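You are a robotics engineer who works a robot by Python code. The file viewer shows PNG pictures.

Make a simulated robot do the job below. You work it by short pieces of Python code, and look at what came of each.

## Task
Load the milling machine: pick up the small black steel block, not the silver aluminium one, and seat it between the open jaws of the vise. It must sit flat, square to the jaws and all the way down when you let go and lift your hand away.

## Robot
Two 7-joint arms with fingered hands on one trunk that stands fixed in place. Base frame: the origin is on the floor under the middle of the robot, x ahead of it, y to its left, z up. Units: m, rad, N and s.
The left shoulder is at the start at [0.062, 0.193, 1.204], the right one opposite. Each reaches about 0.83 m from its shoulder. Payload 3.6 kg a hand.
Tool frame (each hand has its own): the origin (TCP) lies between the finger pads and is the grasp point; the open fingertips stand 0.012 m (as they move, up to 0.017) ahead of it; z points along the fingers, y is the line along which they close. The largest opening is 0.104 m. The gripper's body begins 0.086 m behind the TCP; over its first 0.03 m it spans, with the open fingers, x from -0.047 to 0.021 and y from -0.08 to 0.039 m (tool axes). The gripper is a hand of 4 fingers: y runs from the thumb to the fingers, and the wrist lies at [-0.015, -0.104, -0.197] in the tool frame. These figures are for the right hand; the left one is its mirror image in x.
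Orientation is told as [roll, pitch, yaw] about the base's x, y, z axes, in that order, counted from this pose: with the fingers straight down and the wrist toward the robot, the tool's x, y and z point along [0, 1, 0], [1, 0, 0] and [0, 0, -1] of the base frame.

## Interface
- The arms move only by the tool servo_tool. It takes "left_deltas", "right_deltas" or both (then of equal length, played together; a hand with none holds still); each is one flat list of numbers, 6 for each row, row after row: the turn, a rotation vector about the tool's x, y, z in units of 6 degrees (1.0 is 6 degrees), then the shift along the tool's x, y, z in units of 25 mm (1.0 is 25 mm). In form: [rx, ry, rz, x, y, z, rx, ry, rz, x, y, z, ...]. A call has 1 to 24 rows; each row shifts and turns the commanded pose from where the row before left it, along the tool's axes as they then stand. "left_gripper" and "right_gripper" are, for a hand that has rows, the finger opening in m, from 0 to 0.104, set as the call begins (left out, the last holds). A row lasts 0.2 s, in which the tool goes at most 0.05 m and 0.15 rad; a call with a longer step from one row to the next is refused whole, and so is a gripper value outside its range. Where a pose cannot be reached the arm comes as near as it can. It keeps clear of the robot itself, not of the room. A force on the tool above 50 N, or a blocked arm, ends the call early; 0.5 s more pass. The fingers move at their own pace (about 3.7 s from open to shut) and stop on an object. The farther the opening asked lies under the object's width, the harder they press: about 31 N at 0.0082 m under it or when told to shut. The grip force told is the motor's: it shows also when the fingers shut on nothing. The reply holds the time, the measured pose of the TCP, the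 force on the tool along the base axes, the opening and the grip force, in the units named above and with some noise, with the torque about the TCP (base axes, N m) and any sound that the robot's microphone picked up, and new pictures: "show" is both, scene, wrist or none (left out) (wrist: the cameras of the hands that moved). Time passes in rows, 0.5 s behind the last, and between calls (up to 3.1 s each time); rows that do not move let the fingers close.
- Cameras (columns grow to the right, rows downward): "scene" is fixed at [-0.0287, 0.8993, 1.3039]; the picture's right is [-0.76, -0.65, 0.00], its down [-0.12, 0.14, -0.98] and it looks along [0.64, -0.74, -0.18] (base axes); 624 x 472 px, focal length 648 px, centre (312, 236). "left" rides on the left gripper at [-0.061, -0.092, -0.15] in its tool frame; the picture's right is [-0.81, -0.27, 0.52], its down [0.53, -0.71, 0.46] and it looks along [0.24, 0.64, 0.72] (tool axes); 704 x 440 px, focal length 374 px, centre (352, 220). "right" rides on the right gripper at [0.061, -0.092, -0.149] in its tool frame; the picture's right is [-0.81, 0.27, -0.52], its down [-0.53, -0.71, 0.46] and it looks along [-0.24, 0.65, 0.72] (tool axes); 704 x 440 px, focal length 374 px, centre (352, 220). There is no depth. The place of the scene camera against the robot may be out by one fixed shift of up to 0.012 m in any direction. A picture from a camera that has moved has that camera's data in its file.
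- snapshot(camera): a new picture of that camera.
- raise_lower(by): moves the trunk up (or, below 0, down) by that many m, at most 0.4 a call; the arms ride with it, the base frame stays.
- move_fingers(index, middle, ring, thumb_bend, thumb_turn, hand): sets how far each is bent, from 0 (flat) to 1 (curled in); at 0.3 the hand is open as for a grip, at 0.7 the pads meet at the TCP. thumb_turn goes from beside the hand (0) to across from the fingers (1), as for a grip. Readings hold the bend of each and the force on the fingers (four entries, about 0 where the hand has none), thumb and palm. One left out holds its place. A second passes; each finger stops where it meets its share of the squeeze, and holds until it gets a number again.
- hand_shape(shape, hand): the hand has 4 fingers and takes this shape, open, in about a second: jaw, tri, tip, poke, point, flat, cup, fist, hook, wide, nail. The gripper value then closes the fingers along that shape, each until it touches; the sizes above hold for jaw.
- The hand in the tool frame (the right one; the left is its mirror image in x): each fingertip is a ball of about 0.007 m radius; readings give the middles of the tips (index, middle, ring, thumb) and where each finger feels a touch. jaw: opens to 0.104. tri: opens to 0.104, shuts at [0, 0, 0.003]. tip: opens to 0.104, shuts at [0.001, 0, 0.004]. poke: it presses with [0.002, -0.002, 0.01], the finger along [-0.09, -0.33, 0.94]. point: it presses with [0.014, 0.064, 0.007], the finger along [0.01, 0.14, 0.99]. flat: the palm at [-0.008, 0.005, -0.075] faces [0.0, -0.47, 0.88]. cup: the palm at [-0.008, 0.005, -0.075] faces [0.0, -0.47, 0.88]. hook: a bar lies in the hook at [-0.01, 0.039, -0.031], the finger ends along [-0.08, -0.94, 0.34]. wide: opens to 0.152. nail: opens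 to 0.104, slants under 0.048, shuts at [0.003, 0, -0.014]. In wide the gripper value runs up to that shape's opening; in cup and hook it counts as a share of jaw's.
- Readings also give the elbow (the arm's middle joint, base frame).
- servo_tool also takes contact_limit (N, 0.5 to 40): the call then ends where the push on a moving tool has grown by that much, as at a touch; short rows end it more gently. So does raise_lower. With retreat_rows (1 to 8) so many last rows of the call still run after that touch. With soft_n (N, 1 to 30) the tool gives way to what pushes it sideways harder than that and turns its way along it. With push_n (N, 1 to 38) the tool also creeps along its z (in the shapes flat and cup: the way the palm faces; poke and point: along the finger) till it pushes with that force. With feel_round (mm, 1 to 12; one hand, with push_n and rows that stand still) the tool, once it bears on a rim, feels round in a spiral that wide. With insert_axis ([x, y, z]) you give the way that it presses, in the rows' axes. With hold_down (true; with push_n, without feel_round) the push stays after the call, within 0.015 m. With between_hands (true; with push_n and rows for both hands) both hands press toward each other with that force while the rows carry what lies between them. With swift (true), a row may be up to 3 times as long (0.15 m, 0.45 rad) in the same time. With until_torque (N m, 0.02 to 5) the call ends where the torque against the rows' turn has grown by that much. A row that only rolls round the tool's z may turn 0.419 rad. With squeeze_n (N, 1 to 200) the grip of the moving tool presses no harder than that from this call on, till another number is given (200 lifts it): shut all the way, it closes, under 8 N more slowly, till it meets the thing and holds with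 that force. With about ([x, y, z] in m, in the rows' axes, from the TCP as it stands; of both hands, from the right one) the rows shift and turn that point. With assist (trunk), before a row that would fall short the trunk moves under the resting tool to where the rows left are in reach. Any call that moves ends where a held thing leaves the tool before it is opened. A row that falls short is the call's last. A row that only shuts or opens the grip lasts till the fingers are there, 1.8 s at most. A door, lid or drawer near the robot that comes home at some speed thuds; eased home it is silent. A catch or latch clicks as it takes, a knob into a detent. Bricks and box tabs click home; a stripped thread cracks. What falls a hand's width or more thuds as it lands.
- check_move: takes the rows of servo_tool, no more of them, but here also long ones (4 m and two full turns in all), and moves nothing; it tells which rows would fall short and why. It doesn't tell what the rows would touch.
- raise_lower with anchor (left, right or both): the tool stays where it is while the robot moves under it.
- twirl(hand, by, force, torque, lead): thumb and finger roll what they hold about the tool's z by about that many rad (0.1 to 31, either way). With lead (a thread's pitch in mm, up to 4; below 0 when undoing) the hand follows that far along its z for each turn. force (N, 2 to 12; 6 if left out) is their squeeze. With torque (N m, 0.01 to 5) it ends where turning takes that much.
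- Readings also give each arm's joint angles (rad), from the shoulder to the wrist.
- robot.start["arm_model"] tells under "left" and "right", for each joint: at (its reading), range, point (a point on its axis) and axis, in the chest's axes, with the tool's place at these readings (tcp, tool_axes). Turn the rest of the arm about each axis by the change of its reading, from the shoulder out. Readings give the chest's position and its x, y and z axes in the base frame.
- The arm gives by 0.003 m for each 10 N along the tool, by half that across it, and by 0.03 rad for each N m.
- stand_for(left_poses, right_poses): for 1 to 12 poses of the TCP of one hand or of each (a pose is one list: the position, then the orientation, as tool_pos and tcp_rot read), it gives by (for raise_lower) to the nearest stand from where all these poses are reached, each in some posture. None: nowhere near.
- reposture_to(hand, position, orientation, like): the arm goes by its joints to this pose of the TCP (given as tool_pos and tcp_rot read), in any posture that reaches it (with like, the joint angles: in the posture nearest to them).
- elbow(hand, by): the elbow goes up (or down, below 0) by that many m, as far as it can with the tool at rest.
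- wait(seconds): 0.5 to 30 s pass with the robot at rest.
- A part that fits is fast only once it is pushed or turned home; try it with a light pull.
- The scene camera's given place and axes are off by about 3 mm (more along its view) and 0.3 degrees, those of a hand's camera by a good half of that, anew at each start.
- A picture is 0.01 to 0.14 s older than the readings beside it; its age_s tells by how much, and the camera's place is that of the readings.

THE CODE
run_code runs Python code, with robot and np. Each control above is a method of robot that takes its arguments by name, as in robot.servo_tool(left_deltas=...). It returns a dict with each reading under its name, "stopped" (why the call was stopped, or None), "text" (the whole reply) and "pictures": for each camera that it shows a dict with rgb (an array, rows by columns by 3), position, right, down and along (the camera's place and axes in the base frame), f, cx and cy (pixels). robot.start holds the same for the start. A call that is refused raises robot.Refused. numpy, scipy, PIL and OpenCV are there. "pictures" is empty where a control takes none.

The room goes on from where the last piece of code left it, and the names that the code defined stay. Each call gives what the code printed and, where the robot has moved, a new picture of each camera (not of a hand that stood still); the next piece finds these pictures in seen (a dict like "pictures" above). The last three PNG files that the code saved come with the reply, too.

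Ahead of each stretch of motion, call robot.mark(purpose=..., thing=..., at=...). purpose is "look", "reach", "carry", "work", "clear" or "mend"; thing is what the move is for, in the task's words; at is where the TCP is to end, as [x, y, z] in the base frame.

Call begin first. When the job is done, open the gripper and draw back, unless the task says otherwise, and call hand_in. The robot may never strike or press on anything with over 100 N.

Request:
begin()

```text
The code runs in /workdir/runs/start0.
t: 0.0
left_tool_pos: [0.3138, 0.3963, 1.2321]
left_tcp_rot: [0.002, -0.001, 0.001]
left_ft_force: [0.3, 0.2, 1.1]
left_moment: [0.0, 0.0, 0.02]
left_width: 0.1034
left_gripper_force: 0.0
left_shape: jaw
left_bend: [0.3, 0.3, 0.3, 0.3, 0.97]
left_finger forces: [0.0, 0.0, 0.0, 0.1, 0.0, 0.0]
left_fingertips: [[-0.0067, 0.0581, 0.0036], [0.0114, 0.0588, 0.0039], [0.0279, 0.0594, -0.0003], [0.0003, -0.0588, 0.0019]]
left_joint angles: [-0.426, 1.461, 1.834, 2.115, 1.737, -1.854, 0.456]
left_elbow: [0.0516, 0.503, 1.2036]
right_tool_pos: [0.3516, 0.0408, 1.2552]
right_tcp_rot: [-0.001, 0.0, 0.001]
right_ft_force: [0.8, 0.5, 0.6]
right_moment: [0.02, -0.01, 0.01]
right_width: 0.1039
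right_gripper_force: 0.0
right_shape: jaw
right_bend: [0.3, 0.3, 0.3, 0.3, 0.97]
right_finger forces: [0.0, 0.0, 0.0, 0.0, 0.0, 0.0]
right_fingertips: [[0.0061, 0.058, 0.0024], [-0.0111, 0.0591, 0.004], [-0.0278, 0.0589, -0.0004], [0.0001, -0.0593, 0.0022]]
right_joint angles: [2.576, 0.26, -1.208, 1.977, -1.503, 1.915, -1.426]
right_elbow: [0.3166, -0.2477, 1.3798]
trunk travel left (down, up): [-0.435, 0.101]
chest position: [0.0436, 0.0008, 1.2117]
chest axes: [[0.9065, 0.0004, -0.4221], [-0.0004, 1.0, 0.0], [0.4221, 0.0002, 0.9065]]
at 0 s; pictures: scene, right, left
```

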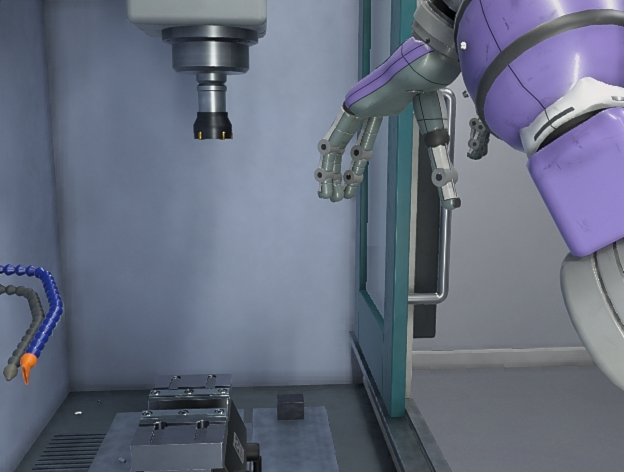

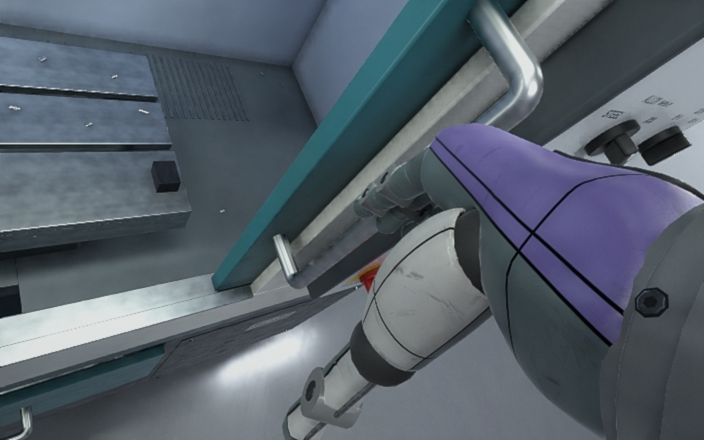

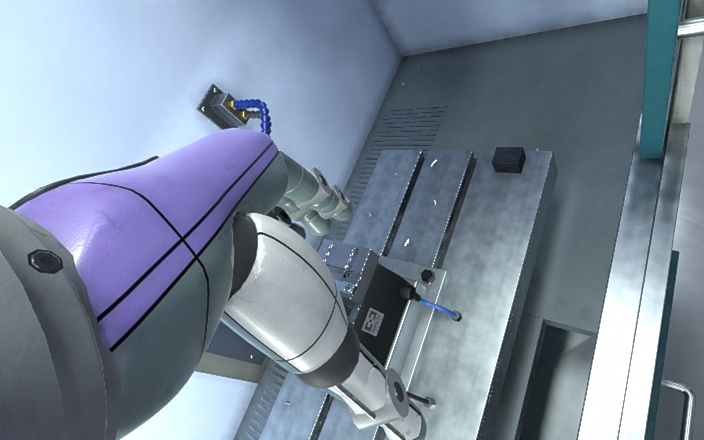

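```python
from PIL import Image
import json
print(robot.start.keys())
P=robot.start['pictures']
for k,p in P.items():
    print(k,{a:(b if a!='rgb' else b.shape) for a,b in p.items()})
    Image.fromarray(p['rgb']).resize((p['rgb'].shape[1]*2,p['rgb'].shape[0]*2),Image.LANCZOS).save(f's_{k}.png')
print(json.dumps(robot.start['arm_model'],default=str))
```

```text
dict_keys(['stopped', 'text', 't', 'left_tool_pos', 'left_tcp_rot', 'left_ft_force', 'left_moment', 'left_width', 'left_gripper_force', 'left_shape', 'left_bend', 'left_finger forces', 'left_fingertips', 'left_joint angles', 'left_elbow', 'right_tool_pos', 'right_tcp_rot', 'right_ft_force', 'right_moment', 'right_width', 'right_gripper_force', 'right_shape', 'right_bend', 'right_finger forces', 'right_fingertips', 'right_joint angles', 'right_elbow', 'trunk travel left (down, up)', 'chest position', 'chest axes', 'pictures', 'arm_model'])
scene {'position': array([-0.0287,  0.8993,  1.3039]), 'right': array([-0.7563, -0.6542,  0.    ]), 'down': array([-0.1183,  0.1367, -0.9835]), 'along': array([ 0.6435, -0.7438, -0.1808]), 'f': 648.4, 'cx': 312.0, 'cy': 236.0, 'age_s': 0.075, 'rgb': (472, 624, 3)}
right {'position': array([0.2589, 0.1033, 1.4039]), 'right': array([ 0.2765, -0.8103,  0.5167]), 'down': array([-0.7121, -0.5338, -0.4559]), 'along': array([ 0.6452, -0.2419, -0.7247]), 'f': 373.7, 'cx': 352.0, 'cy': 220.0, 'age_s': 0.026, 'rgb': (440, 704, 3)}
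left {'position': array([0.2211, 0.334 , 1.3817]), 'right': array([-0.2742, -0.8105, -0.5178]), 'down': array([-0.7143,  0.5321, -0.4546]), 'along': array([ 0.6439,  0.2451, -0.7248]), 'f': 373.7, 'cx': 352.0, 'cy': 220.0, 'age_s': 0.032, 'rgb': (440, 704, 3)}
{"left": {"at": [-0.42516, 1.46014, 1.83364, 2.11464, 1.7373, -1.85319, 0.45501], "range": [[-1.15192, 2.96706], [-0.40143, 2.56563], [-2.56563, 2.56563], [0.03491, 2.51327], [-2.86234, 2.86234], [-2.00713, 2.00713], [-3.00197, 3.00197]], "point": [[0.02, 0.1246, 0.0], [0.02, 0.1926, 0.0], [0.0157, 0.2856, -0.0094], [0.0104, 0.5058, -0.0028], [0.0264, 0.4932, 0.0917], [0.0577, 0.4104, 0.2664], [0.1062, 0.4105, 0.2406]], "axis": [[0.0, -1.0, 0.0], [0.911, 0.0, -0.4124], [0.0455, -0.9939, 0.1006], [0.9862, 0.0287, -0.163], [-0.1597, 0.4229, -0.892], [-0.2061, -0.8979, -0.3889], [-0.8826, -0.0009, 0.47]], "slides": [false, false, false, false, false, false, false], "tcp": [0.2356, 0.3956, 0.1316], "tool_axes": [[-0.0004, 1.0, 0.0011], [0.9066, -0.0001, 0.422], [0.422, 0.0012, -0.9066]]}, "right": {"at": [2.57593, 0.25988, -1.20759, 1.97833, -1.5022, 1.91498, -1.42628], "range": [[-1.15192, 2.96706], [-0.40143, 2.56563], [-2.56563, 2.56563], [0.03491, 2.51327], [-2.86234, 2.86234], [-2.00713, 2.00713], [-3.00197, 3.00197]], "point": [[0.02, -0.1246, 0.0], [0.02, -0.1926, 0.0], [0.0685, -0.2167, 0.0764], [0.1766, -0.2464, 0.266], [0.1551, -0.1571, 0.2959], [0.0841, 0.0253, 0.3033], [0.1327, 0.0253, 0.2774]], "axis": [[0.0, -1.0, 0.0], [0.8442, 0.0, -0.536], [0.518, -0.257, 0.8158], [-0.8381, -0.3434, 0.424], [-0.3625, 0.9312, 0.0377], [-0.4642, -0.1453, -0.8737], [0.8831, 0.0004, -0.4692]], "slides": [false, false, false, false, false, false, false], "tcp": [0.2622, 0.0403, 0.1687], "tool_axes": [[-0.001, 1.0, -0.001],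 [0.9062, 0.0013, 0.4229], [0.4229, -0.0005, -0.9062]]}}
at 0 s; pictures: s_scene.png, s_right.png, s_left.png
```

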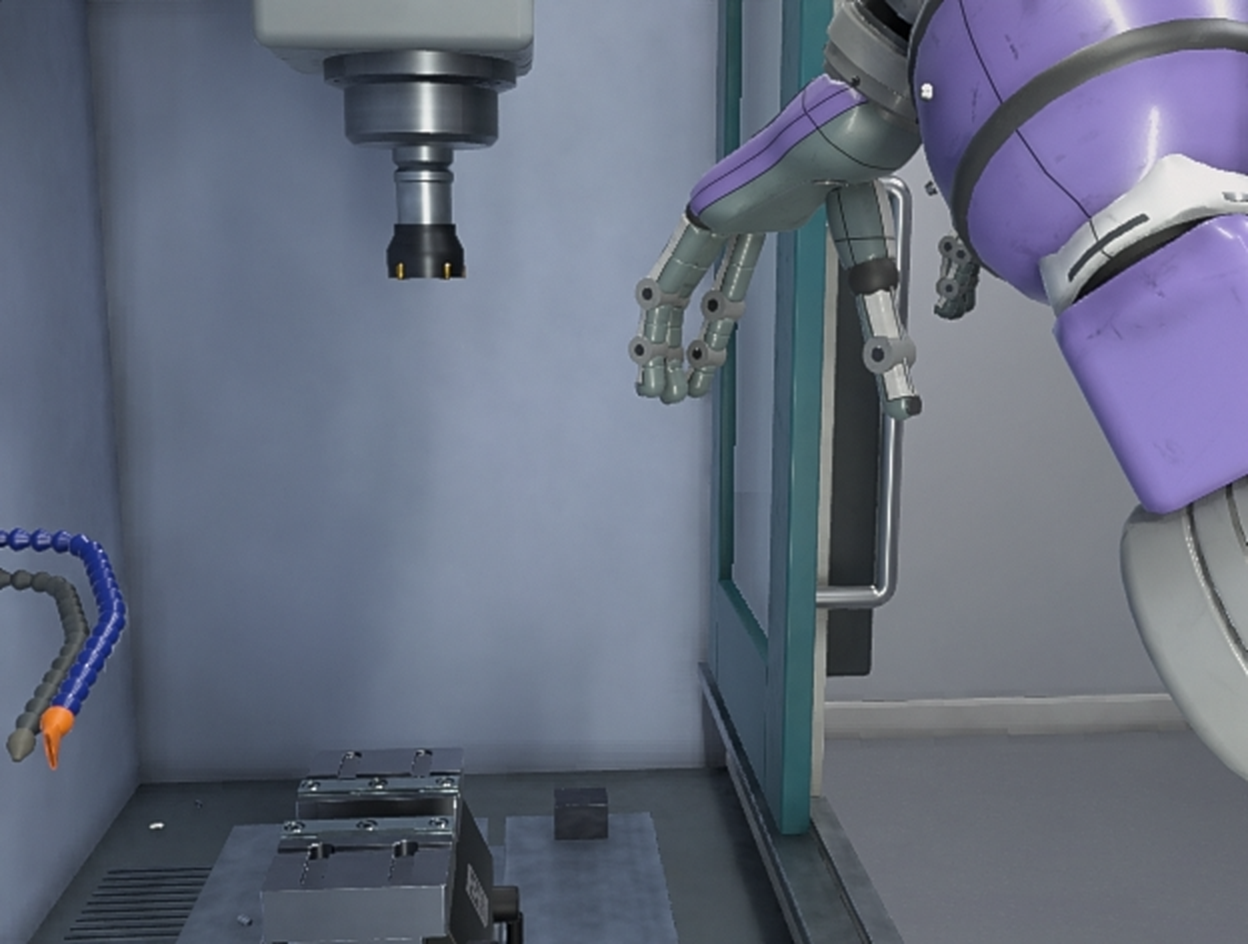

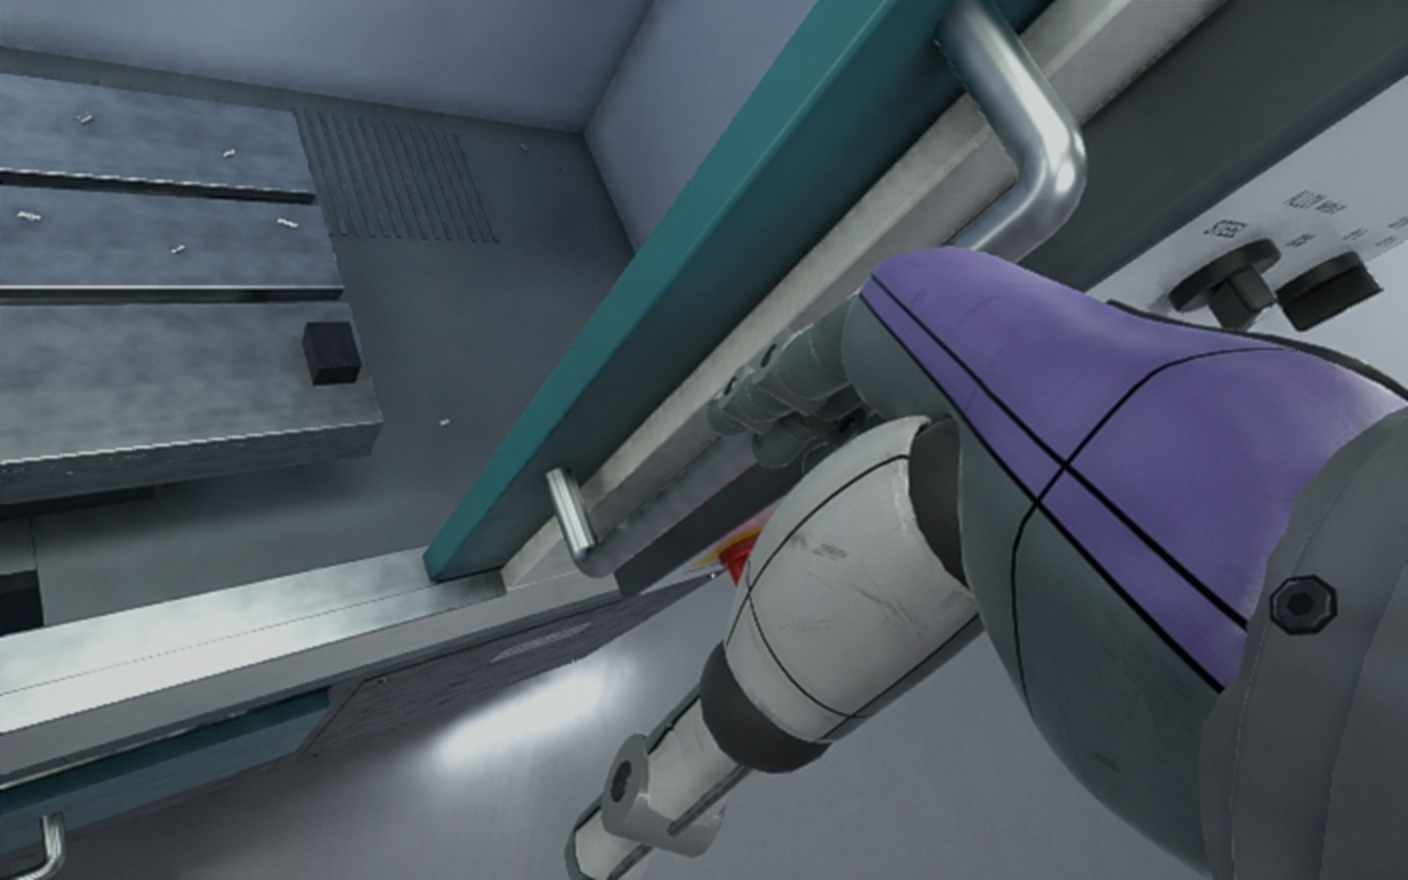

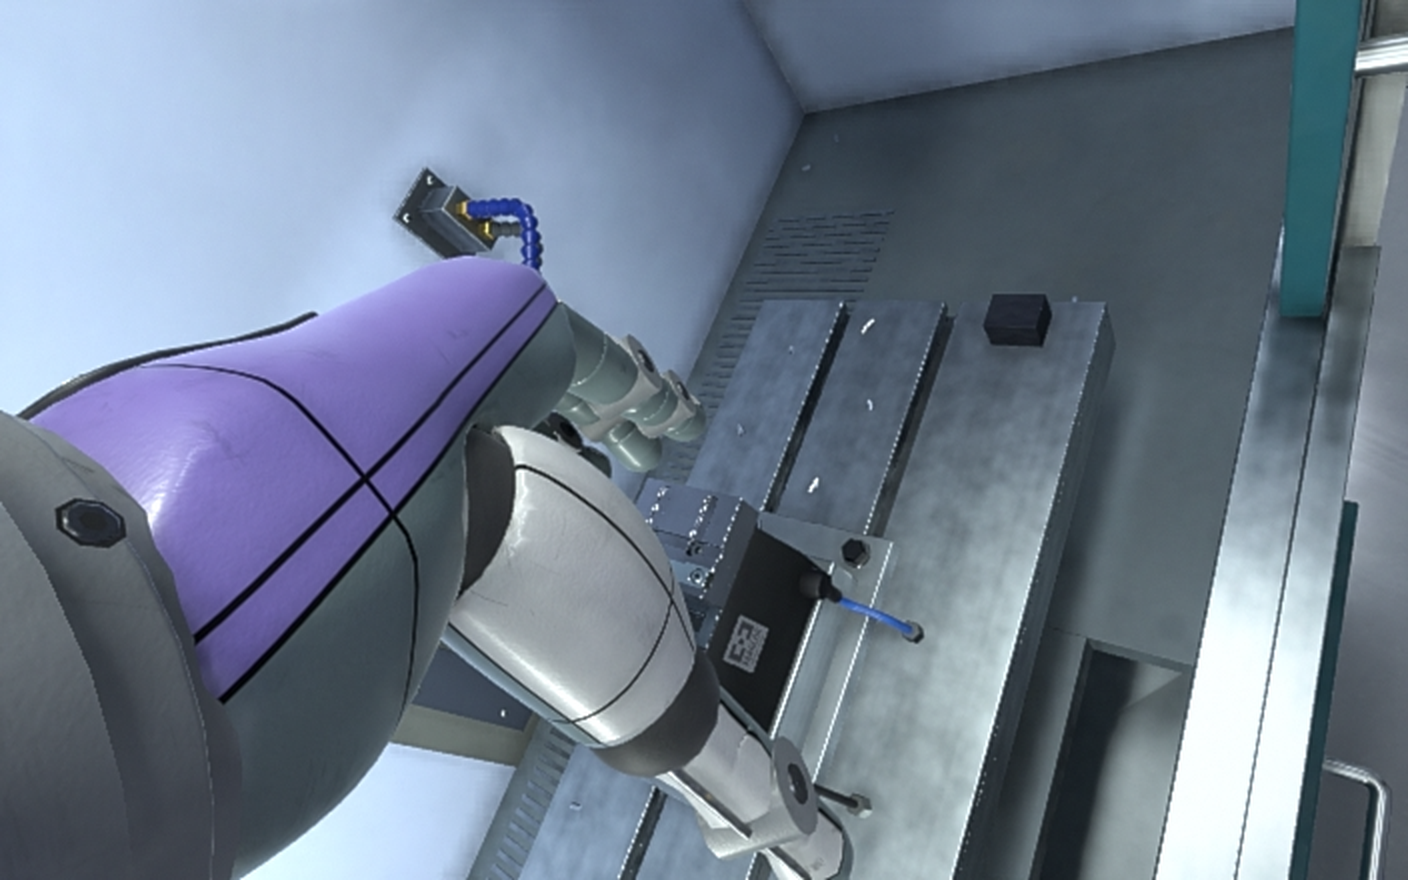

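```python
from PIL import ImageDraw
from scipy.spatial.transform import Rotation as Rot
def ray(p,u,v):
    d=p['along']+p['right']*(u-p['cx'])/p['f']+p['down']*(v-p['cy'])/p['f']
    return np.array(p['position']),d/np.linalg.norm(d)
def proj(p,X):
    d=np.array(X)-p['position']; z=d@p['along']
    return np.array([p['cx']+p['f']*(d@p['right'])/z,p['cy']+p['f']*(d@p['down'])/z])
def tri(obs):
    A=np.zeros((3,3));b=np.zeros(3)
    for p,u,v in obs:
        o,d=ray(p,u,v);M=np.eye(3)-np.outer(d,d);A+=M;b+=M@o
    X=np.linalg.solve(A,b)
    return X,[np.round(proj(p,X)-[u,v],1) for p,u,v in obs]
def onz(p,u,v,z):
    o,d=ray(p,u,v);return o+d*(z-o[2])/d[2]
def crop(p,box,s,name,gamma=1.0,grid=10,pts=None,lines=None):
    a=p['rgb'] if isinstance(p,dict) else p
    a=(255*(a/255.)**gamma).astype(np.uint8)
    im=Image.fromarray(a).crop(box).resize(((box[2]-box[0])*s,(box[3]-box[1])*s),Image.BICUBIC)
    d=ImageDraw.Draw(im)
    if grid:
        for x in range((box[0]//grid+1)*grid,box[2],grid):
            d.line([((x-box[0])*s,0),((x-box[0])*s,8)],fill=(255,255,0));d.text(((x-box[0])*s+2,8),str(x),fill=(255,255,0))
        for y in range((box[1]//grid+1)*grid,box[3],grid):
            d.line([(0,(y-box[1])*s),(8,(y-box[1])*s)],fill=(255,255,0));d.text((10,(y-box[1])*s-4),str(y),fill=(255,255,0))
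    f=lambda q:((q[0]-box[0])*s,(q[1]-box[1])*s)
    for q in pts or []:
        x,y=f(q);d.ellipse([x-2,y-2,x+2,y+2],outline=(255,0,0))
    for a_,b_ in lines or []:
        d.line([f(a_),f(b_)],fill=(255,0,0))
    im.save(name)
P0=P
crop(P['scene'],(120,355,330,472),6,'a.png',0.7)
crop(P['left'],(470,130,570,200),10,'b.png',0.6)
crop(P['right'],(130,140,210,220),10,'c.png',0.6)
```

```text
at 0 s; pictures: a.png, b.png, c.png
```

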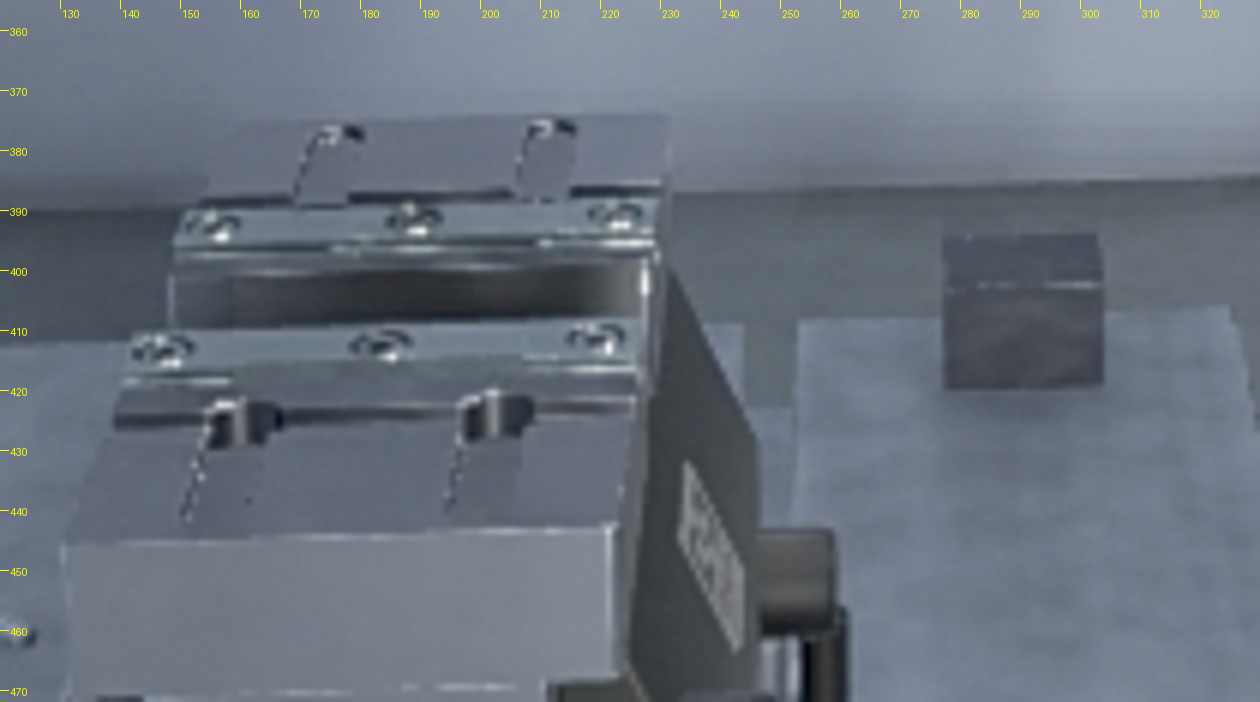

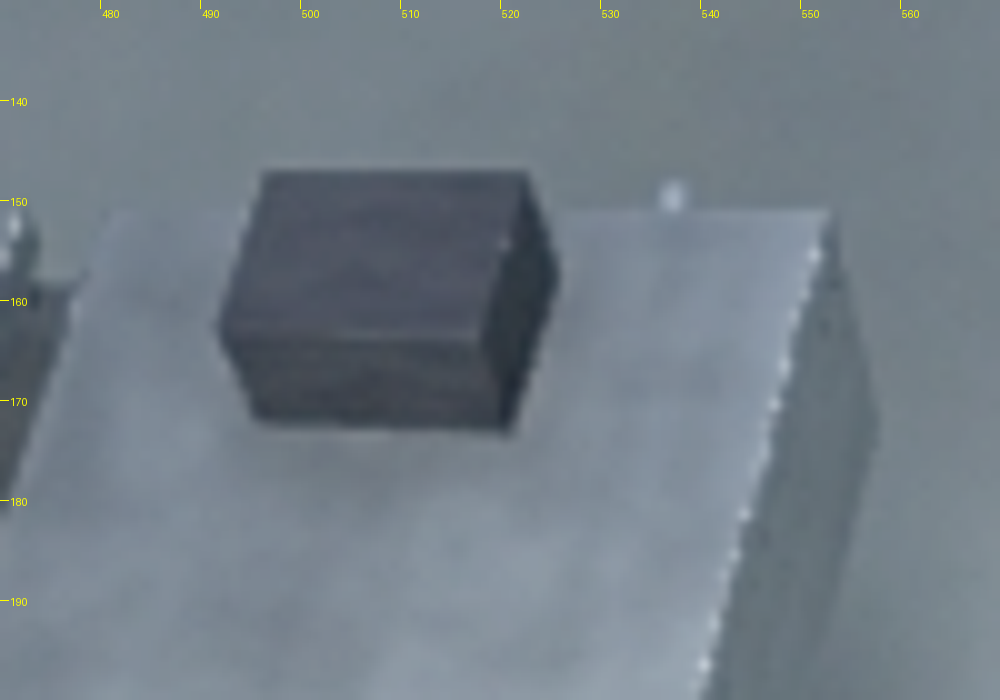

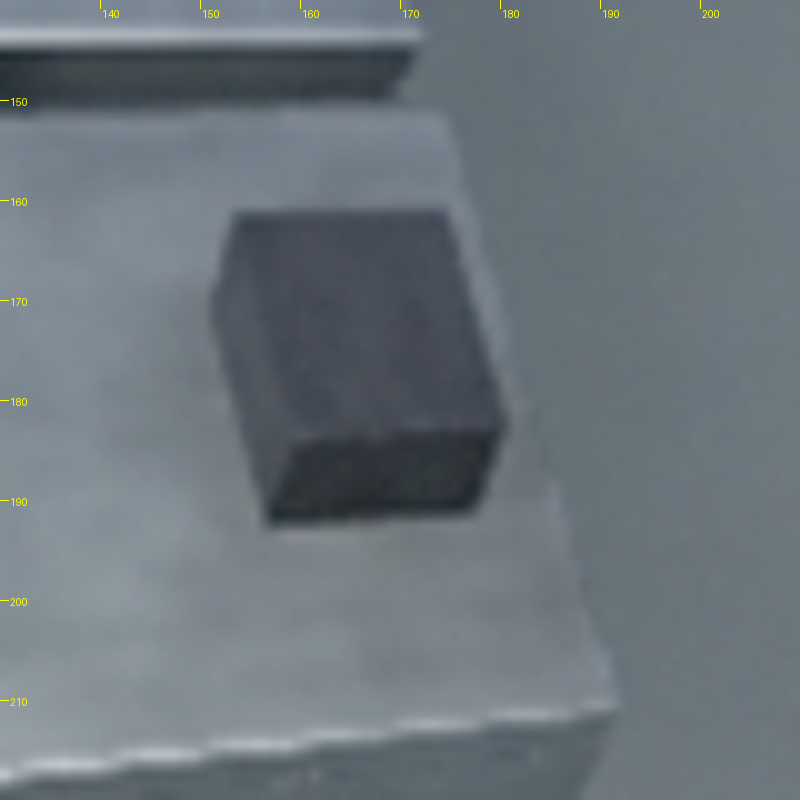

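```python
S,L,R_=P['scene'],P['left'],P['right']
c={'tFB':[(L,496.2,147),(R_,174.6,161),(S,277.3,394.2)],
'tFD':[(L,522.7,147),(R_,180.8,182.5),(S,302.8,393.8)],
'tND':[(L,517.7,164),(R_,159.3,183.8),(S,303.8,402.3)],
'tNB':[(L,491.7,163.3),(R_,153.3,161.2),(S,277.2,402.8)],
'bNB':[(L,495.5,172),(R_,151,170.5),(S,277.5,419.7)],
'bND':[(L,521.2,173.5),(R_,156.5,192.8),(S,303.8,419.2)],
'bFD':[(L,526,157),(R_,177.6,191.3)],
'tablecorner':[(L,553,151),(R_,191.8,210.5),(S,324.7,406)],
'doorbotin':[(L,641,158.5),(R_,212,280),(S,391,417)],
'doorbotout':[(L,661.5,159),(R_,216,291),(S,404,416.5)],
}
np.set_printoptions(precision=4,suppress=True)
for k,o in c.items(): print(k,*tri(o), tri(o[:2])[0])
crop(L,(300,220,480,420),6,'a.png',0.7)
crop(S,(100,0,300,160),5,'b.png',0.7)
```

```text
tFB [0.6183 0.2332 0.8895] [array([0.6, 0.8]), array([ 0.3, -0.1]), array([-0.5, -0.5])] [0.6176 0.2332 0.8912]
tFD [0.591  0.2055 0.889 ] [array([0.2, 1. ]), array([0.5, 0.1]), array([-0.5, -0.7])] [0.5891 0.2056 0.8928]
tND [0.57   0.2266 0.8886] [array([0.2, 0.7]), array([0.4, 0.2]), array([-0.4, -0.5])] [0.5687 0.2266 0.8914]
tNB [0.5976 0.2542 0.8889] [array([-0.1,  0.4]), array([0.3, 0.3]), array([-0.2, -0.4])] [0.5959 0.254  0.8917]
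bNB [0.598  0.2543 0.8627] [array([-0.1,  0.8]), array([0.5, 0.5]), array([-0.5, -0.8])] [0.5955 0.254  0.8674]
bND [0.5701 0.2268 0.8621] [array([-0. ,  0.9]), array([0.6, 0.4]), array([-0.4, -0.7])] [0.5677 0.2267 0.867 ]
bFD [0.5885 0.2056 0.8675] [array([0.3, 0.3]), array([ 0.1, -0.3])] [0.5885 0.2056 0.8675]
tablecorner [0.5752 0.1716 0.8617] [array([-0.1,  0.9]), array([0.5, 0.2]), array([-0.3, -0.5])] [0.5728 0.1719 0.8662]
doorbotin [0.5057 0.0897 0.8345] [array([0.9, 0.7]), array([ 0.4, -0.8]), array([-0.1, -0. ])] [0.5055 0.0898 0.8351]
doorbotout [0.4912 0.0751 0.8351] [array([-0.5,  0.3]), array([0.2, 0.6]), array([-0.3, -0.3])] [0.49   0.0758 0.8385]
at 0 s; pictures: a.png, b.png
```

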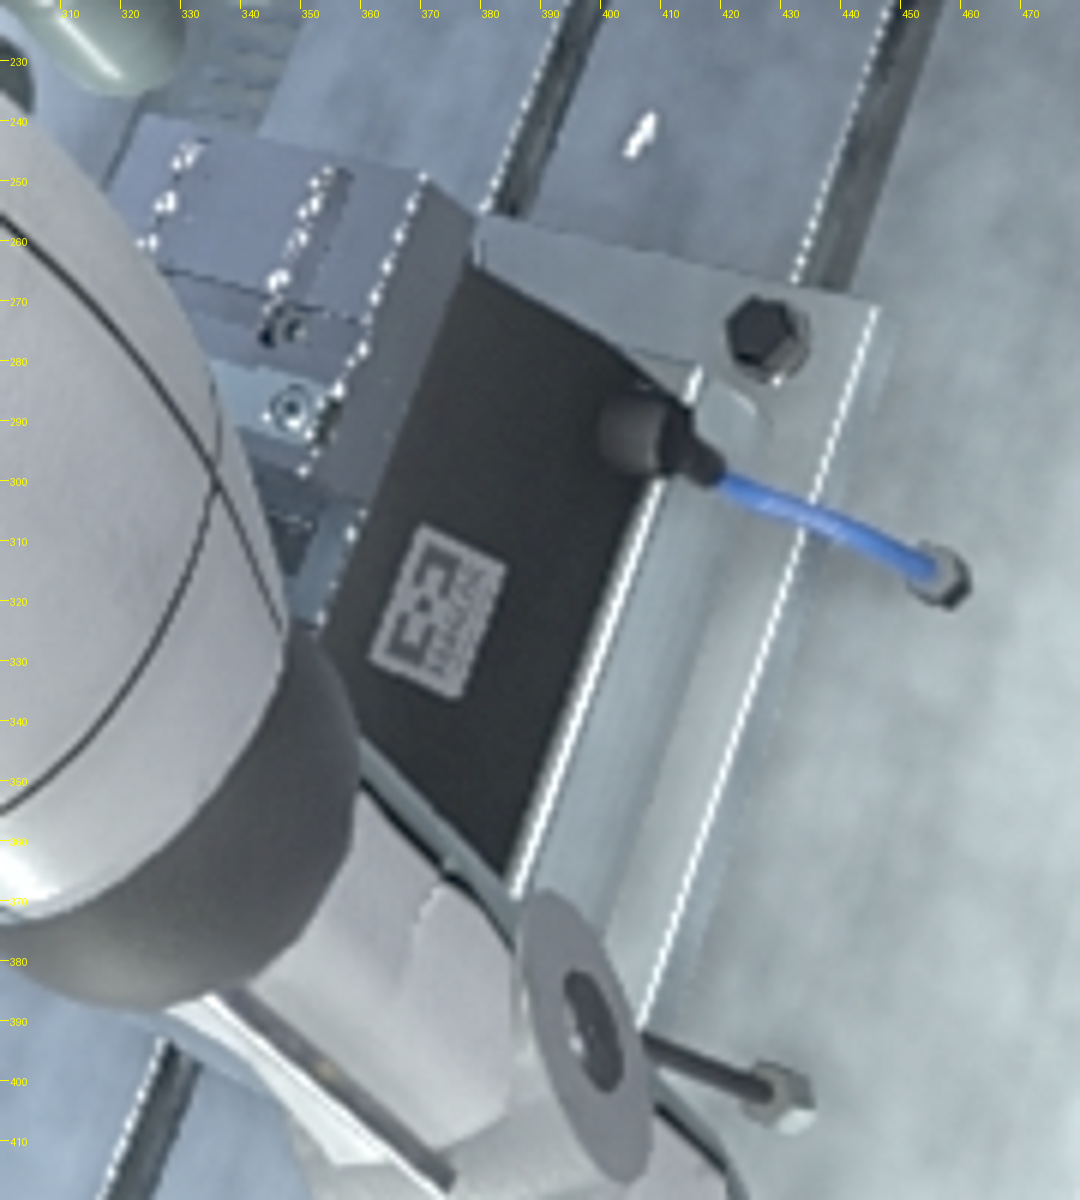

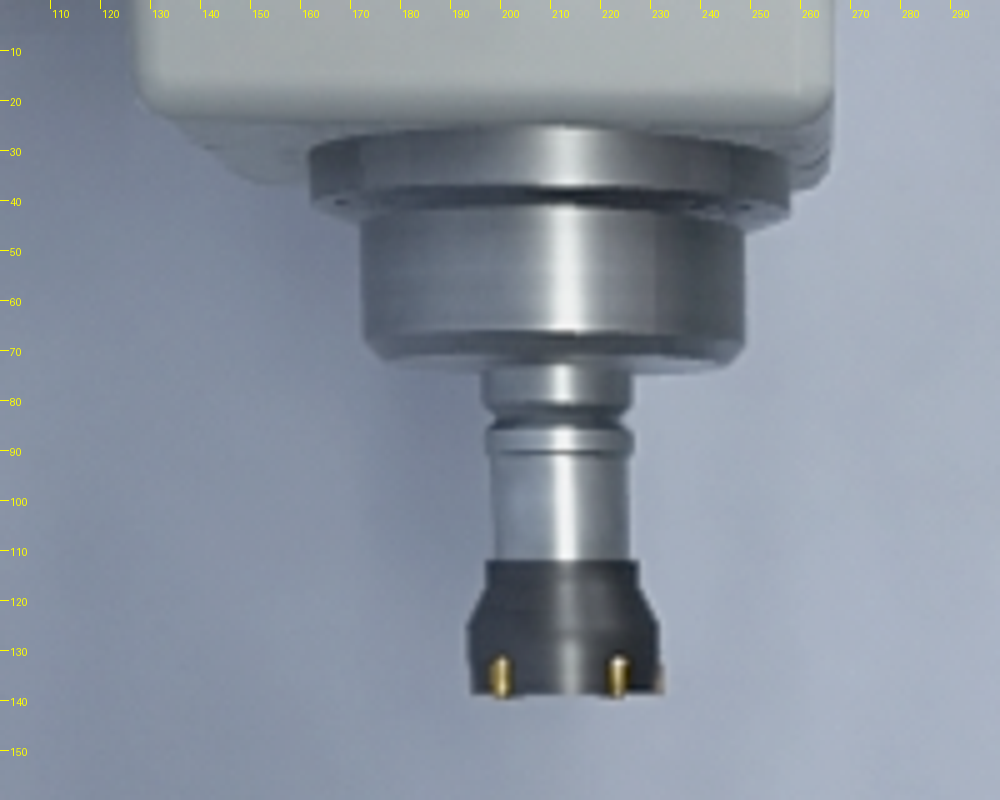

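```python
c={'farD':[(L,370.3,249),(S,231.3,374)],
'farB':[(L,323.5,239),(S,159,375.5)],
'screw':[(L,348.5,288),(S,222.5,391)],
'innerD':[(L,350.5,298.5),(S,228,398.5)],
'label1':[(L,370.3,307),(S,234.3,431.5)],
'label2':[(L,375.7,336.5),(S,243.3,464)],
}
for k,o in c.items(): print(k,*tri(o))
U=np.array([1,1,0])/2**.5;V=np.array([-1,1,0])/2**.5
def uv(X): return np.array([X@U,X@V,X[2]])
for z in (0.975,0.98):
  print(z)
  for n,q in dict(s1=(222.5,391),s2=(189,391.7),s3=(155.3,392.4),n1=(219.3,411.5),n2=(183.5,412.5),n3=(147,413.3),nD=(222,442.3),nB=(130.5,445.6),fD=(231.3,374),fB=(159,375.5),iD=(228,398.5),iB=(148.3,400.7),jD=(226.5,408),jB=(141.8,410.3)).items(): print(n,onz(S,*q,z),uv(onz(S,*q,z)))
print('table edge',[uv(onz(L,*q,0.865)) for q in [(553,151),(540,196.5),(476,440)]])
print('table edge R',[uv(onz(R_,*q,0.865)) for q in [(191.8,210.5),(130,217.3),(0,232)]])
print('sill',[uv(onz(L,*q,0.835)) for q in [(634,160),(577,440),(652,440),(688,150),(674,250)]])
o,d=ray(S,213,138.5)
for t in (0.65,0.7,0.75,0.8,0.85): print(uv(o+d*t), 39*t/648)
print(uv(np.array([0.594,0.23,0])),uv(np.array([.062,.193,1.2])),uv(S['position']))
```

```text
farD [0.4819 0.4459 1.0247] [array([0.3, 0.2]), array([-0.4, -0.3])]
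farB [0.5369 0.5018 1.0255] [array([0.2, 0.1]), array([-0.2, -0.1])]
screw [0.4484 0.4878 1.0283] [array([0.1, 0. ]), array([-0.1, -0.1])]
innerD [0.4368 0.491  1.0247] [array([0.2, 0.1]), array([-0.2, -0.2])]
label1 [0.4346 0.4855 0.9875] [array([0.2, 0.1]), array([-0.2, -0.1])]
label2 [0.4068 0.4994 0.9677] [array([0.1, 0.1]), array([-0.2, -0.1])]
0.975
s1 [0.5404 0.4084 0.975 ] [ 0.6709 -0.0934  0.975 ]
s2 [0.5696 0.4364 0.975 ] [ 0.7114 -0.0942  0.975 ]
s3 [0.599  0.4644 0.975 ] [ 0.7519 -0.0951  0.975 ]
n1 [0.5008 0.4481 0.975 ] [ 0.6709 -0.0373  0.975 ]
n2 [0.5295 0.4762 0.975 ] [ 0.7111 -0.0377  0.975 ]
n3 [0.559  0.5044 0.975 ] [ 0.752  -0.0386  0.975 ]
nD [0.4448 0.4933 0.975 ] [0.6633 0.0342 0.975 ]
nB [0.5101 0.5587 0.975 ] [0.7557 0.0344 0.975 ]
fD [0.5719 0.3654 0.975 ] [ 0.6628 -0.1461  0.975 ]
fB [0.6389 0.4299 0.975 ] [ 0.7558 -0.1478  0.975 ]
iD [0.5192 0.4184 0.975 ] [ 0.663  -0.0713  0.975 ]
iB [0.5857 0.4839 0.975 ] [ 0.7563 -0.072   0.975 ]
jD [0.5014 0.4367 0.975 ] [ 0.6633 -0.0457  0.975 ]
jB [0.5699 0.5038 0.975 ] [ 0.7592 -0.0467  0.975 ]
0.98
s1 [0.5317 0.4158 0.98  ] [ 0.67  -0.082  0.98 ]
s2 [0.5605 0.4434 0.98  ] [ 0.7099 -0.0828  0.98  ]
s3 [0.5894 0.471  0.98  ] [ 0.7498 -0.0837  0.98  ]
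n1 [0.4927 0.4549 0.98  ] [ 0.6701 -0.0267  0.98  ]
n2 [0.521  0.4827 0.98  ] [ 0.7097 -0.0271  0.98  ]
n3 [0.5501 0.5104 0.98  ] [ 0.7499 -0.028   0.98  ]
nD [0.4376 0.4994 0.98  ] [0.6626 0.0437 0.98  ]
nB [0.5019 0.5639 0.98  ] [0.7536 0.0438 0.98  ]
fD [0.5628 0.3735 0.98  ] [ 0.6621 -0.1339  0.98  ]
fB [0.6288 0.437  0.98  ] [ 0.7536 -0.1356  0.98  ]
iD [0.5109 0.4257 0.98  ] [ 0.6623 -0.0603  0.98  ]
iB [0.5763 0.4902 0.98  ] [ 0.7541 -0.0609  0.98  ]
jD [0.4933 0.4437 0.98  ] [ 0.6626 -0.0351  0.98  ]
jB [0.5608 0.5098 0.98  ] [ 0.757  -0.0361  0.98  ]
table edge [array([ 0.5273, -0.2847,  0.865 ]), array([ 0.528 , -0.2054,  0.865 ]), array([0.5249, 0.1291, 0.865 ])]
table edge R [array([ 0.5268, -0.2836,  0.865 ]), array([ 0.5264, -0.2   ,  0.865 ]), array([ 0.5253, -0.0658,  0.865 ])]
sill [array([ 0.4295, -0.2923,  0.835 ]), array([0.4306, 0.0834, 0.835 ]), array([0.3681, 0.0536, 0.835 ]), array([ 0.3743, -0.31  ,  0.835 ]), array([ 0.3732, -0.1638,  0.835 ])]
[0.6661 0.0085 1.283 ] 0.039120370370370375
[ 0.67   -0.0413  1.2814] 0.04212962962962963
[ 0.6738 -0.0912  1.2798] 0.04513888888888889
[ 0.6777 -0.141   1.2782] 0.048148148148148155
[ 0.6816 -0.1908  1.2765] 0.05115740740740741
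[ 0.5827 -0.2574  0.    ] [0.1803 0.0926 1.2   ] [0.6156 0.6562 1.3039]
at 0 s; pictures: none, as the robot has not moved
```

```python
for z in (1.025,1.028):
  print(z)
  for n,q in dict(s1=(222.5,391),s2=(189,391.7),s3=(155.3,392.4),n1=(219.3,411.5),n2=(183.5,412.5),n3=(147,413.3),nD=(222,442.3),nB=(130.5,445.6),fD=(231.3,374),fB=(159,375.5),iD=(228,398.5),iB=(148.3,400.7),jD=(226.5,408),jB=(141.8,410.3)).items(): print(n,onz(S,*q,z),uv(onz(S,*q,z)))
ims=[robot.snapshot(camera='scene') for i in range(12)]
print(ims[0].keys())
Sm=dict(S);Sm['rgb']=np.mean([i['pictures']['scene']['rgb'] for i in ims],0)
crop(Sm,(125,365,250,450),11,'a.png',0.9,grid=5)
ims=[robot.snapshot(camera='left') for i in range(8)]
Lm=dict(L);Lm['rgb']=np.mean([i['pictures']['left']['rgb'] for i in ims],0)
crop(Lm,(315,260,385,340),14,'b.png',0.8,grid=5)
print(ims[-1].get('t'))
```

```text
1.025
s1 [0.4539 0.483  1.025 ] [0.6625 0.0206 1.025 ]
s2 [0.4787 0.5068 1.025 ] [0.6968 0.0198 1.025 ]
s3 [0.5035 0.5305 1.025 ] [0.7312 0.0191 1.025 ]
n1 [0.4203 0.5167 1.025 ] [0.6625 0.0681 1.025 ]
n2 [0.4446 0.5405 1.025 ] [0.6966 0.0678 1.025 ]
n3 [0.4697 0.5645 1.025 ] [0.7312 0.067  1.025 ]
nD [0.3729 0.555  1.025 ] [0.6561 0.1288 1.025 ]
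nB [0.4282 0.6105 1.025 ] [0.7344 0.1289 1.025 ]
fD [0.4806 0.4466 1.025 ] [ 0.6556 -0.0241  1.025 ]
fB [0.5374 0.5013 1.025 ] [ 0.7345 -0.0256  1.025 ]
iD [0.4359 0.4915 1.025 ] [0.6558 0.0393 1.025 ]
iB [0.4923 0.547  1.025 ] [0.7349 0.0387 1.025 ]
jD [0.4208 0.507  1.025 ] [0.656 0.061 1.025]
jB [0.4789 0.5639 1.025 ] [0.7374 0.0601 1.025 ]
1.028
s1 [0.4487 0.4875 1.028 ] [0.6619 0.0274 1.028 ]
s2 [0.4732 0.511  1.028 ] [0.6959 0.0267 1.028 ]
s3 [0.4978 0.5345 1.028 ] [0.73   0.0259 1.028 ]
n1 [0.4155 0.5208 1.028 ] [0.662  0.0745 1.028 ]
n2 [0.4395 0.5444 1.028 ] [0.6957 0.0742 1.028 ]
n3 [0.4643 0.5681 1.028 ] [0.73   0.0734 1.028 ]
nD [0.3685 0.5587 1.028 ] [0.6556 0.1345 1.028 ]
nB [0.4233 0.6136 1.028 ] [0.7331 0.1346 1.028 ]
fD [0.4752 0.4514 1.028 ] [ 0.6552 -0.0168  1.028 ]
fB [0.5313 0.5055 1.028 ] [ 0.7332 -0.0182  1.028 ]
iD [0.4309 0.4959 1.028 ] [0.6553 0.0459 1.028 ]
iB [0.4867 0.5508 1.028 ] [0.7336 0.0453 1.028 ]
jD [0.416  0.5112 1.028 ] [0.6556 0.0674 1.028 ]
jB [0.4734 0.5675 1.028 ] [0.7361 0.0665 1.028 ]
dict_keys(['stopped', 'text', 'taken', 'pictures'])
None
at 0 s; pictures: a.png, b.png
```

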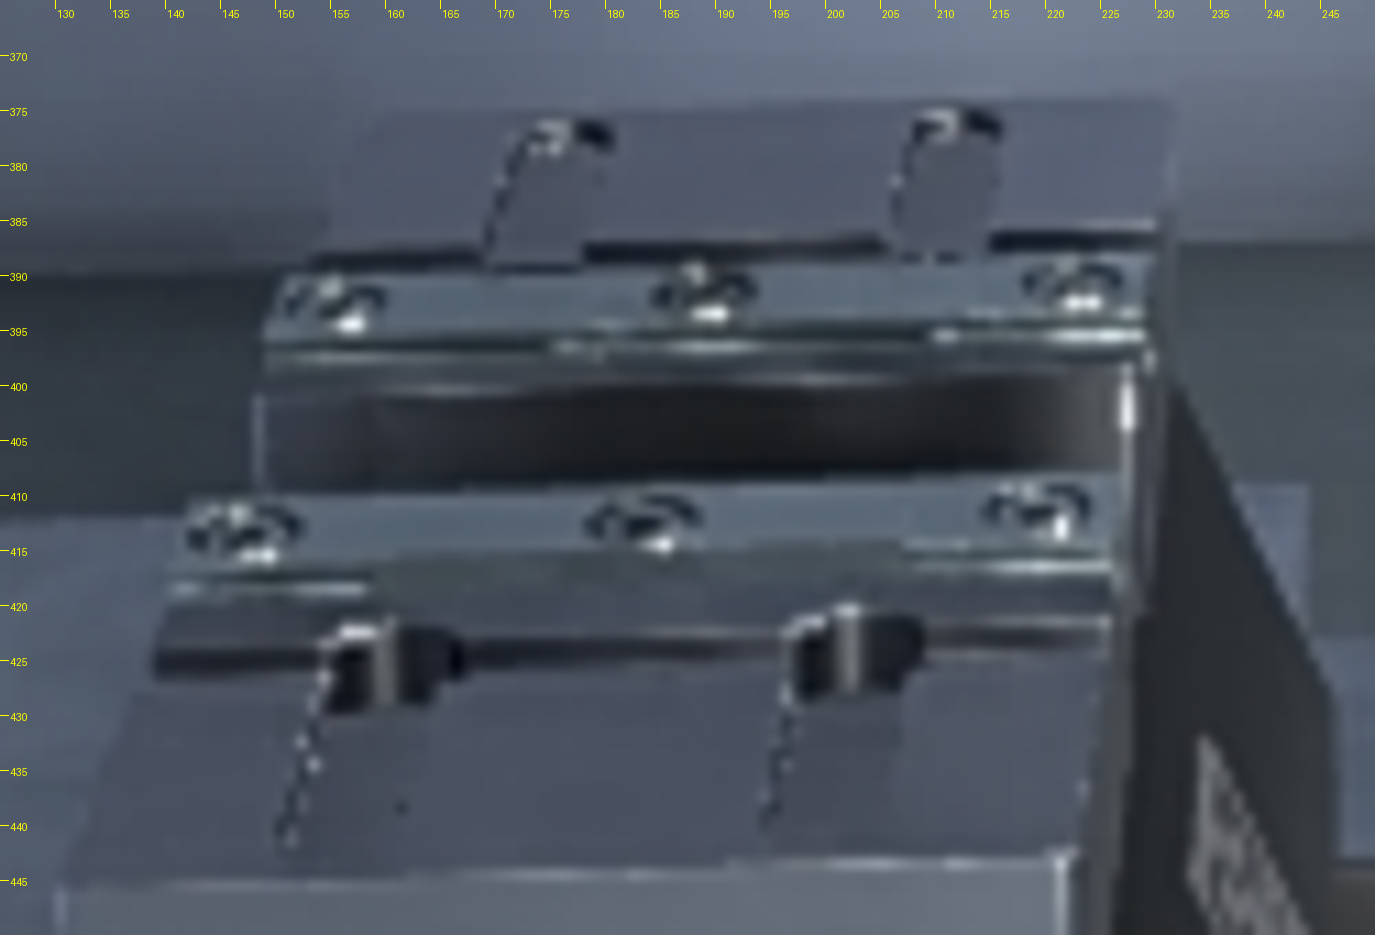

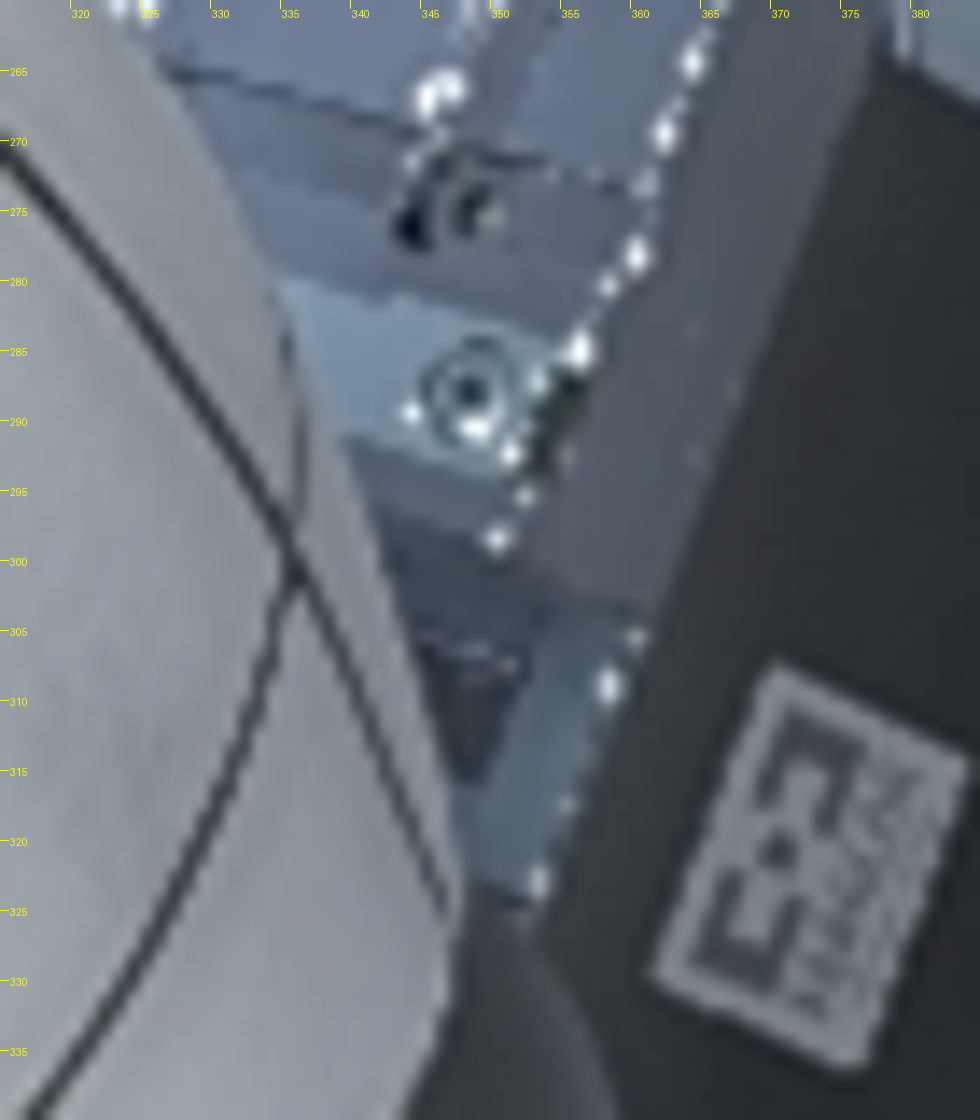

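```python
R0=np.array([[0,1,0],[1,0,0],[0,0,-1.]]).T
def Rof(rpy): return Rot.from_euler('xyz',rpy).as_matrix()@R0
def rpyof(R): return Rot.from_matrix(R@R0.T).as_euler('xyz')
def xyz(u,v,z): return U*u+V*v+np.array([0,0,z])
def pose(r): return np.array(r['left_tool_pos']),Rof(r['left_tcp_rot'])
def rows(p,R,poses):
    out=[]
    for q,Q in poses:
        w=Rot.from_matrix(R.T@Q).as_rotvec();d=R.T@(q-p)
        out+=list(np.degrees(w)/6)+list(d/0.025);p,R=q,Q
    return [float(x) for x in out]
def sm(t): return t*t*(3-2*t)
def bez(ps,t):
    ps=[np.array(a,float) for a in ps]
    while len(ps)>1: ps=[a*(1-t)+b*t for a,b in zip(ps[:-1],ps[1:])]
    return ps[0]
def path(ps,Ra,Rb,n):
    w=Rot.from_matrix(Ra.T@Rb).as_rotvec()
    return [(bez(ps,sm(i/n)),Ra@Rot.from_rotvec(w*sm(i/n)).as_matrix()) for i in range(1,n+1)]
def rep(r):
    print('stopped',r['stopped'],'t',r['t'])
    for k in r:
        if k.startswith('left') or k.startswith('chest p') or 'sound' in k: print(' ',k,r[k])
    print('  uv',uv(np.array(r['left_tool_pos'])))
p,R=pose(robot.start)
Rg=Rof([0,0,np.radians(45)])
pre=xyz(0.582,-0.258,0.945)
pl=path([p,xyz(0.57,-0.06,1.15),xyz(0.59,-0.25,1.06),pre],R,Rg,17)
d=rows(p,R,pl);print(np.linalg.norm(np.array(d).reshape(-1,6)[:,3:],axis=1)*.025)
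print(robot.check_move(left_deltas=d)['text'])
d2=rows(p,R,[(pre,Rg),(xyz(0.582,-0.258,0.878),Rg),(xyz(0.582,-0.2,1.06),Rg),(xyz(0.6,0.05,1.06),Rg),(xyz(0.696,0.05,1.06),Rg),(xyz(0.696,0.05,1.035),Rg)])
print(robot.check_move(left_deltas=d2)['text'])
```

```text
[0.0048 0.0137 0.0216 0.0287 0.0346 0.0392 0.0421 0.0431 0.0422 0.0395
 0.0355 0.0307 0.0256 0.0205 0.0153 0.0098 0.0035]
every row is in reach
left fingertips at the last pose, as now bent (base frame): [[0.638, 0.265, 0.942], [0.627, 0.277, 0.941], [0.615, 0.29, 0.945], [0.551, 0.186, 0.943]]
every row is in reach
left fingertips at the last pose, as now bent (base frame): [[0.501, 0.563, 1.032], [0.49, 0.576, 1.031], [0.479, 0.589, 1.035], [0.414, 0.485, 1.033]]
at 0 s; pictures: scene
```

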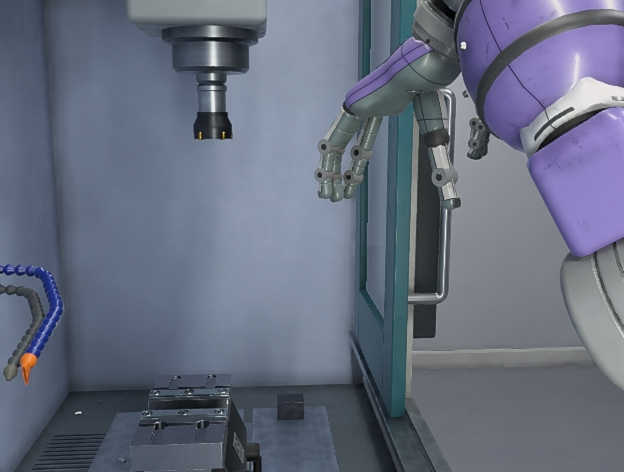

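```python
robot.mark(purpose="reach",thing="small black steel block",at=[0.594,0.229,0.88])
r=robot.hand_shape(shape='tri',hand='left');rep(r)
p,R=pose(r)
pl=path([p,xyz(0.57,-0.06,1.15),xyz(0.59,-0.25,1.06),pre],R,Rg,17)
r=robot.servo_tool(left_deltas=rows(p,R,pl),left_gripper=0.068);rep(r)
```

```text
stopped None t 0.9
  left_tool_pos [0.3139, 0.3962, 1.2321]
  left_tcp_rot [0.002, -0.001, 0.001]
  left_ft_force [0.0, 0.8, 0.9]
  left_moment [0.01, -0.02, -0.01]
  left_width 0.1023
  left_gripper_force 0.0
  left_shape tri
  left_bend [0.31, 0.3, 0.93, 0.3, 0.97]
  left_finger forces [0.0, 0.0, 0.1, 0.0, 0.0, 0.1]
  left_fingertips [[-0.0087, 0.0573, 0.0022], [0.0095, 0.0593, 0.0032], [0.025, -0.0071, -0.0507], [0.0003, -0.0588, 0.0019]]
  left_joint angles [-0.426, 1.461, 1.834, 2.115, 1.737, -1.854, 0.456]
  left_elbow [0.0516, 0.503, 1.2036]
  chest position [0.0435, 0.0008, 1.2117]
  uv [0.5021 0.0582 1.2321]
stopped stopped in row 9 (right hand): the arm was blocked (arm near the robot's body); the commanded pose is now the measured one t 3.0
  left_tool_pos [0.4409, 0.3377, 1.1481]
  left_tcp_rot [0.002, 0.011, 0.261]
  left_ft_force [-0.1, -0.4, 0.6]
  left_moment [0.02, -0.04, 0.01]
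  left_width 0.0676
  left_gripper_force 0.1
  left_shape tri
  left_bend [0.44, 0.44, 0.95, 0.44, 0.99]
  left_finger forces [0.0, 0.0, 0.0, 0.0, 0.0, 0.0]
  left_fingertips [[-0.0094, 0.0407, 0.0037], [0.009, 0.0406, 0.0036], [0.0244, -0.007, -0.0553], [-0.0002, -0.0416, 0.002]]
  left_joint angles [-0.597, 1.731, 1.501, 2.138, 1.365, -1.559, 0.951]
  left_elbow [0.1288, 0.4977, 1.2411]
  left joints allow a turn about the tool's z of [3.316, -2.443]
  chest position [0.0434, 0.001, 1.2124]
  uv [ 0.5506 -0.073   1.1481]
at 3 s; pictures: scene, left
```

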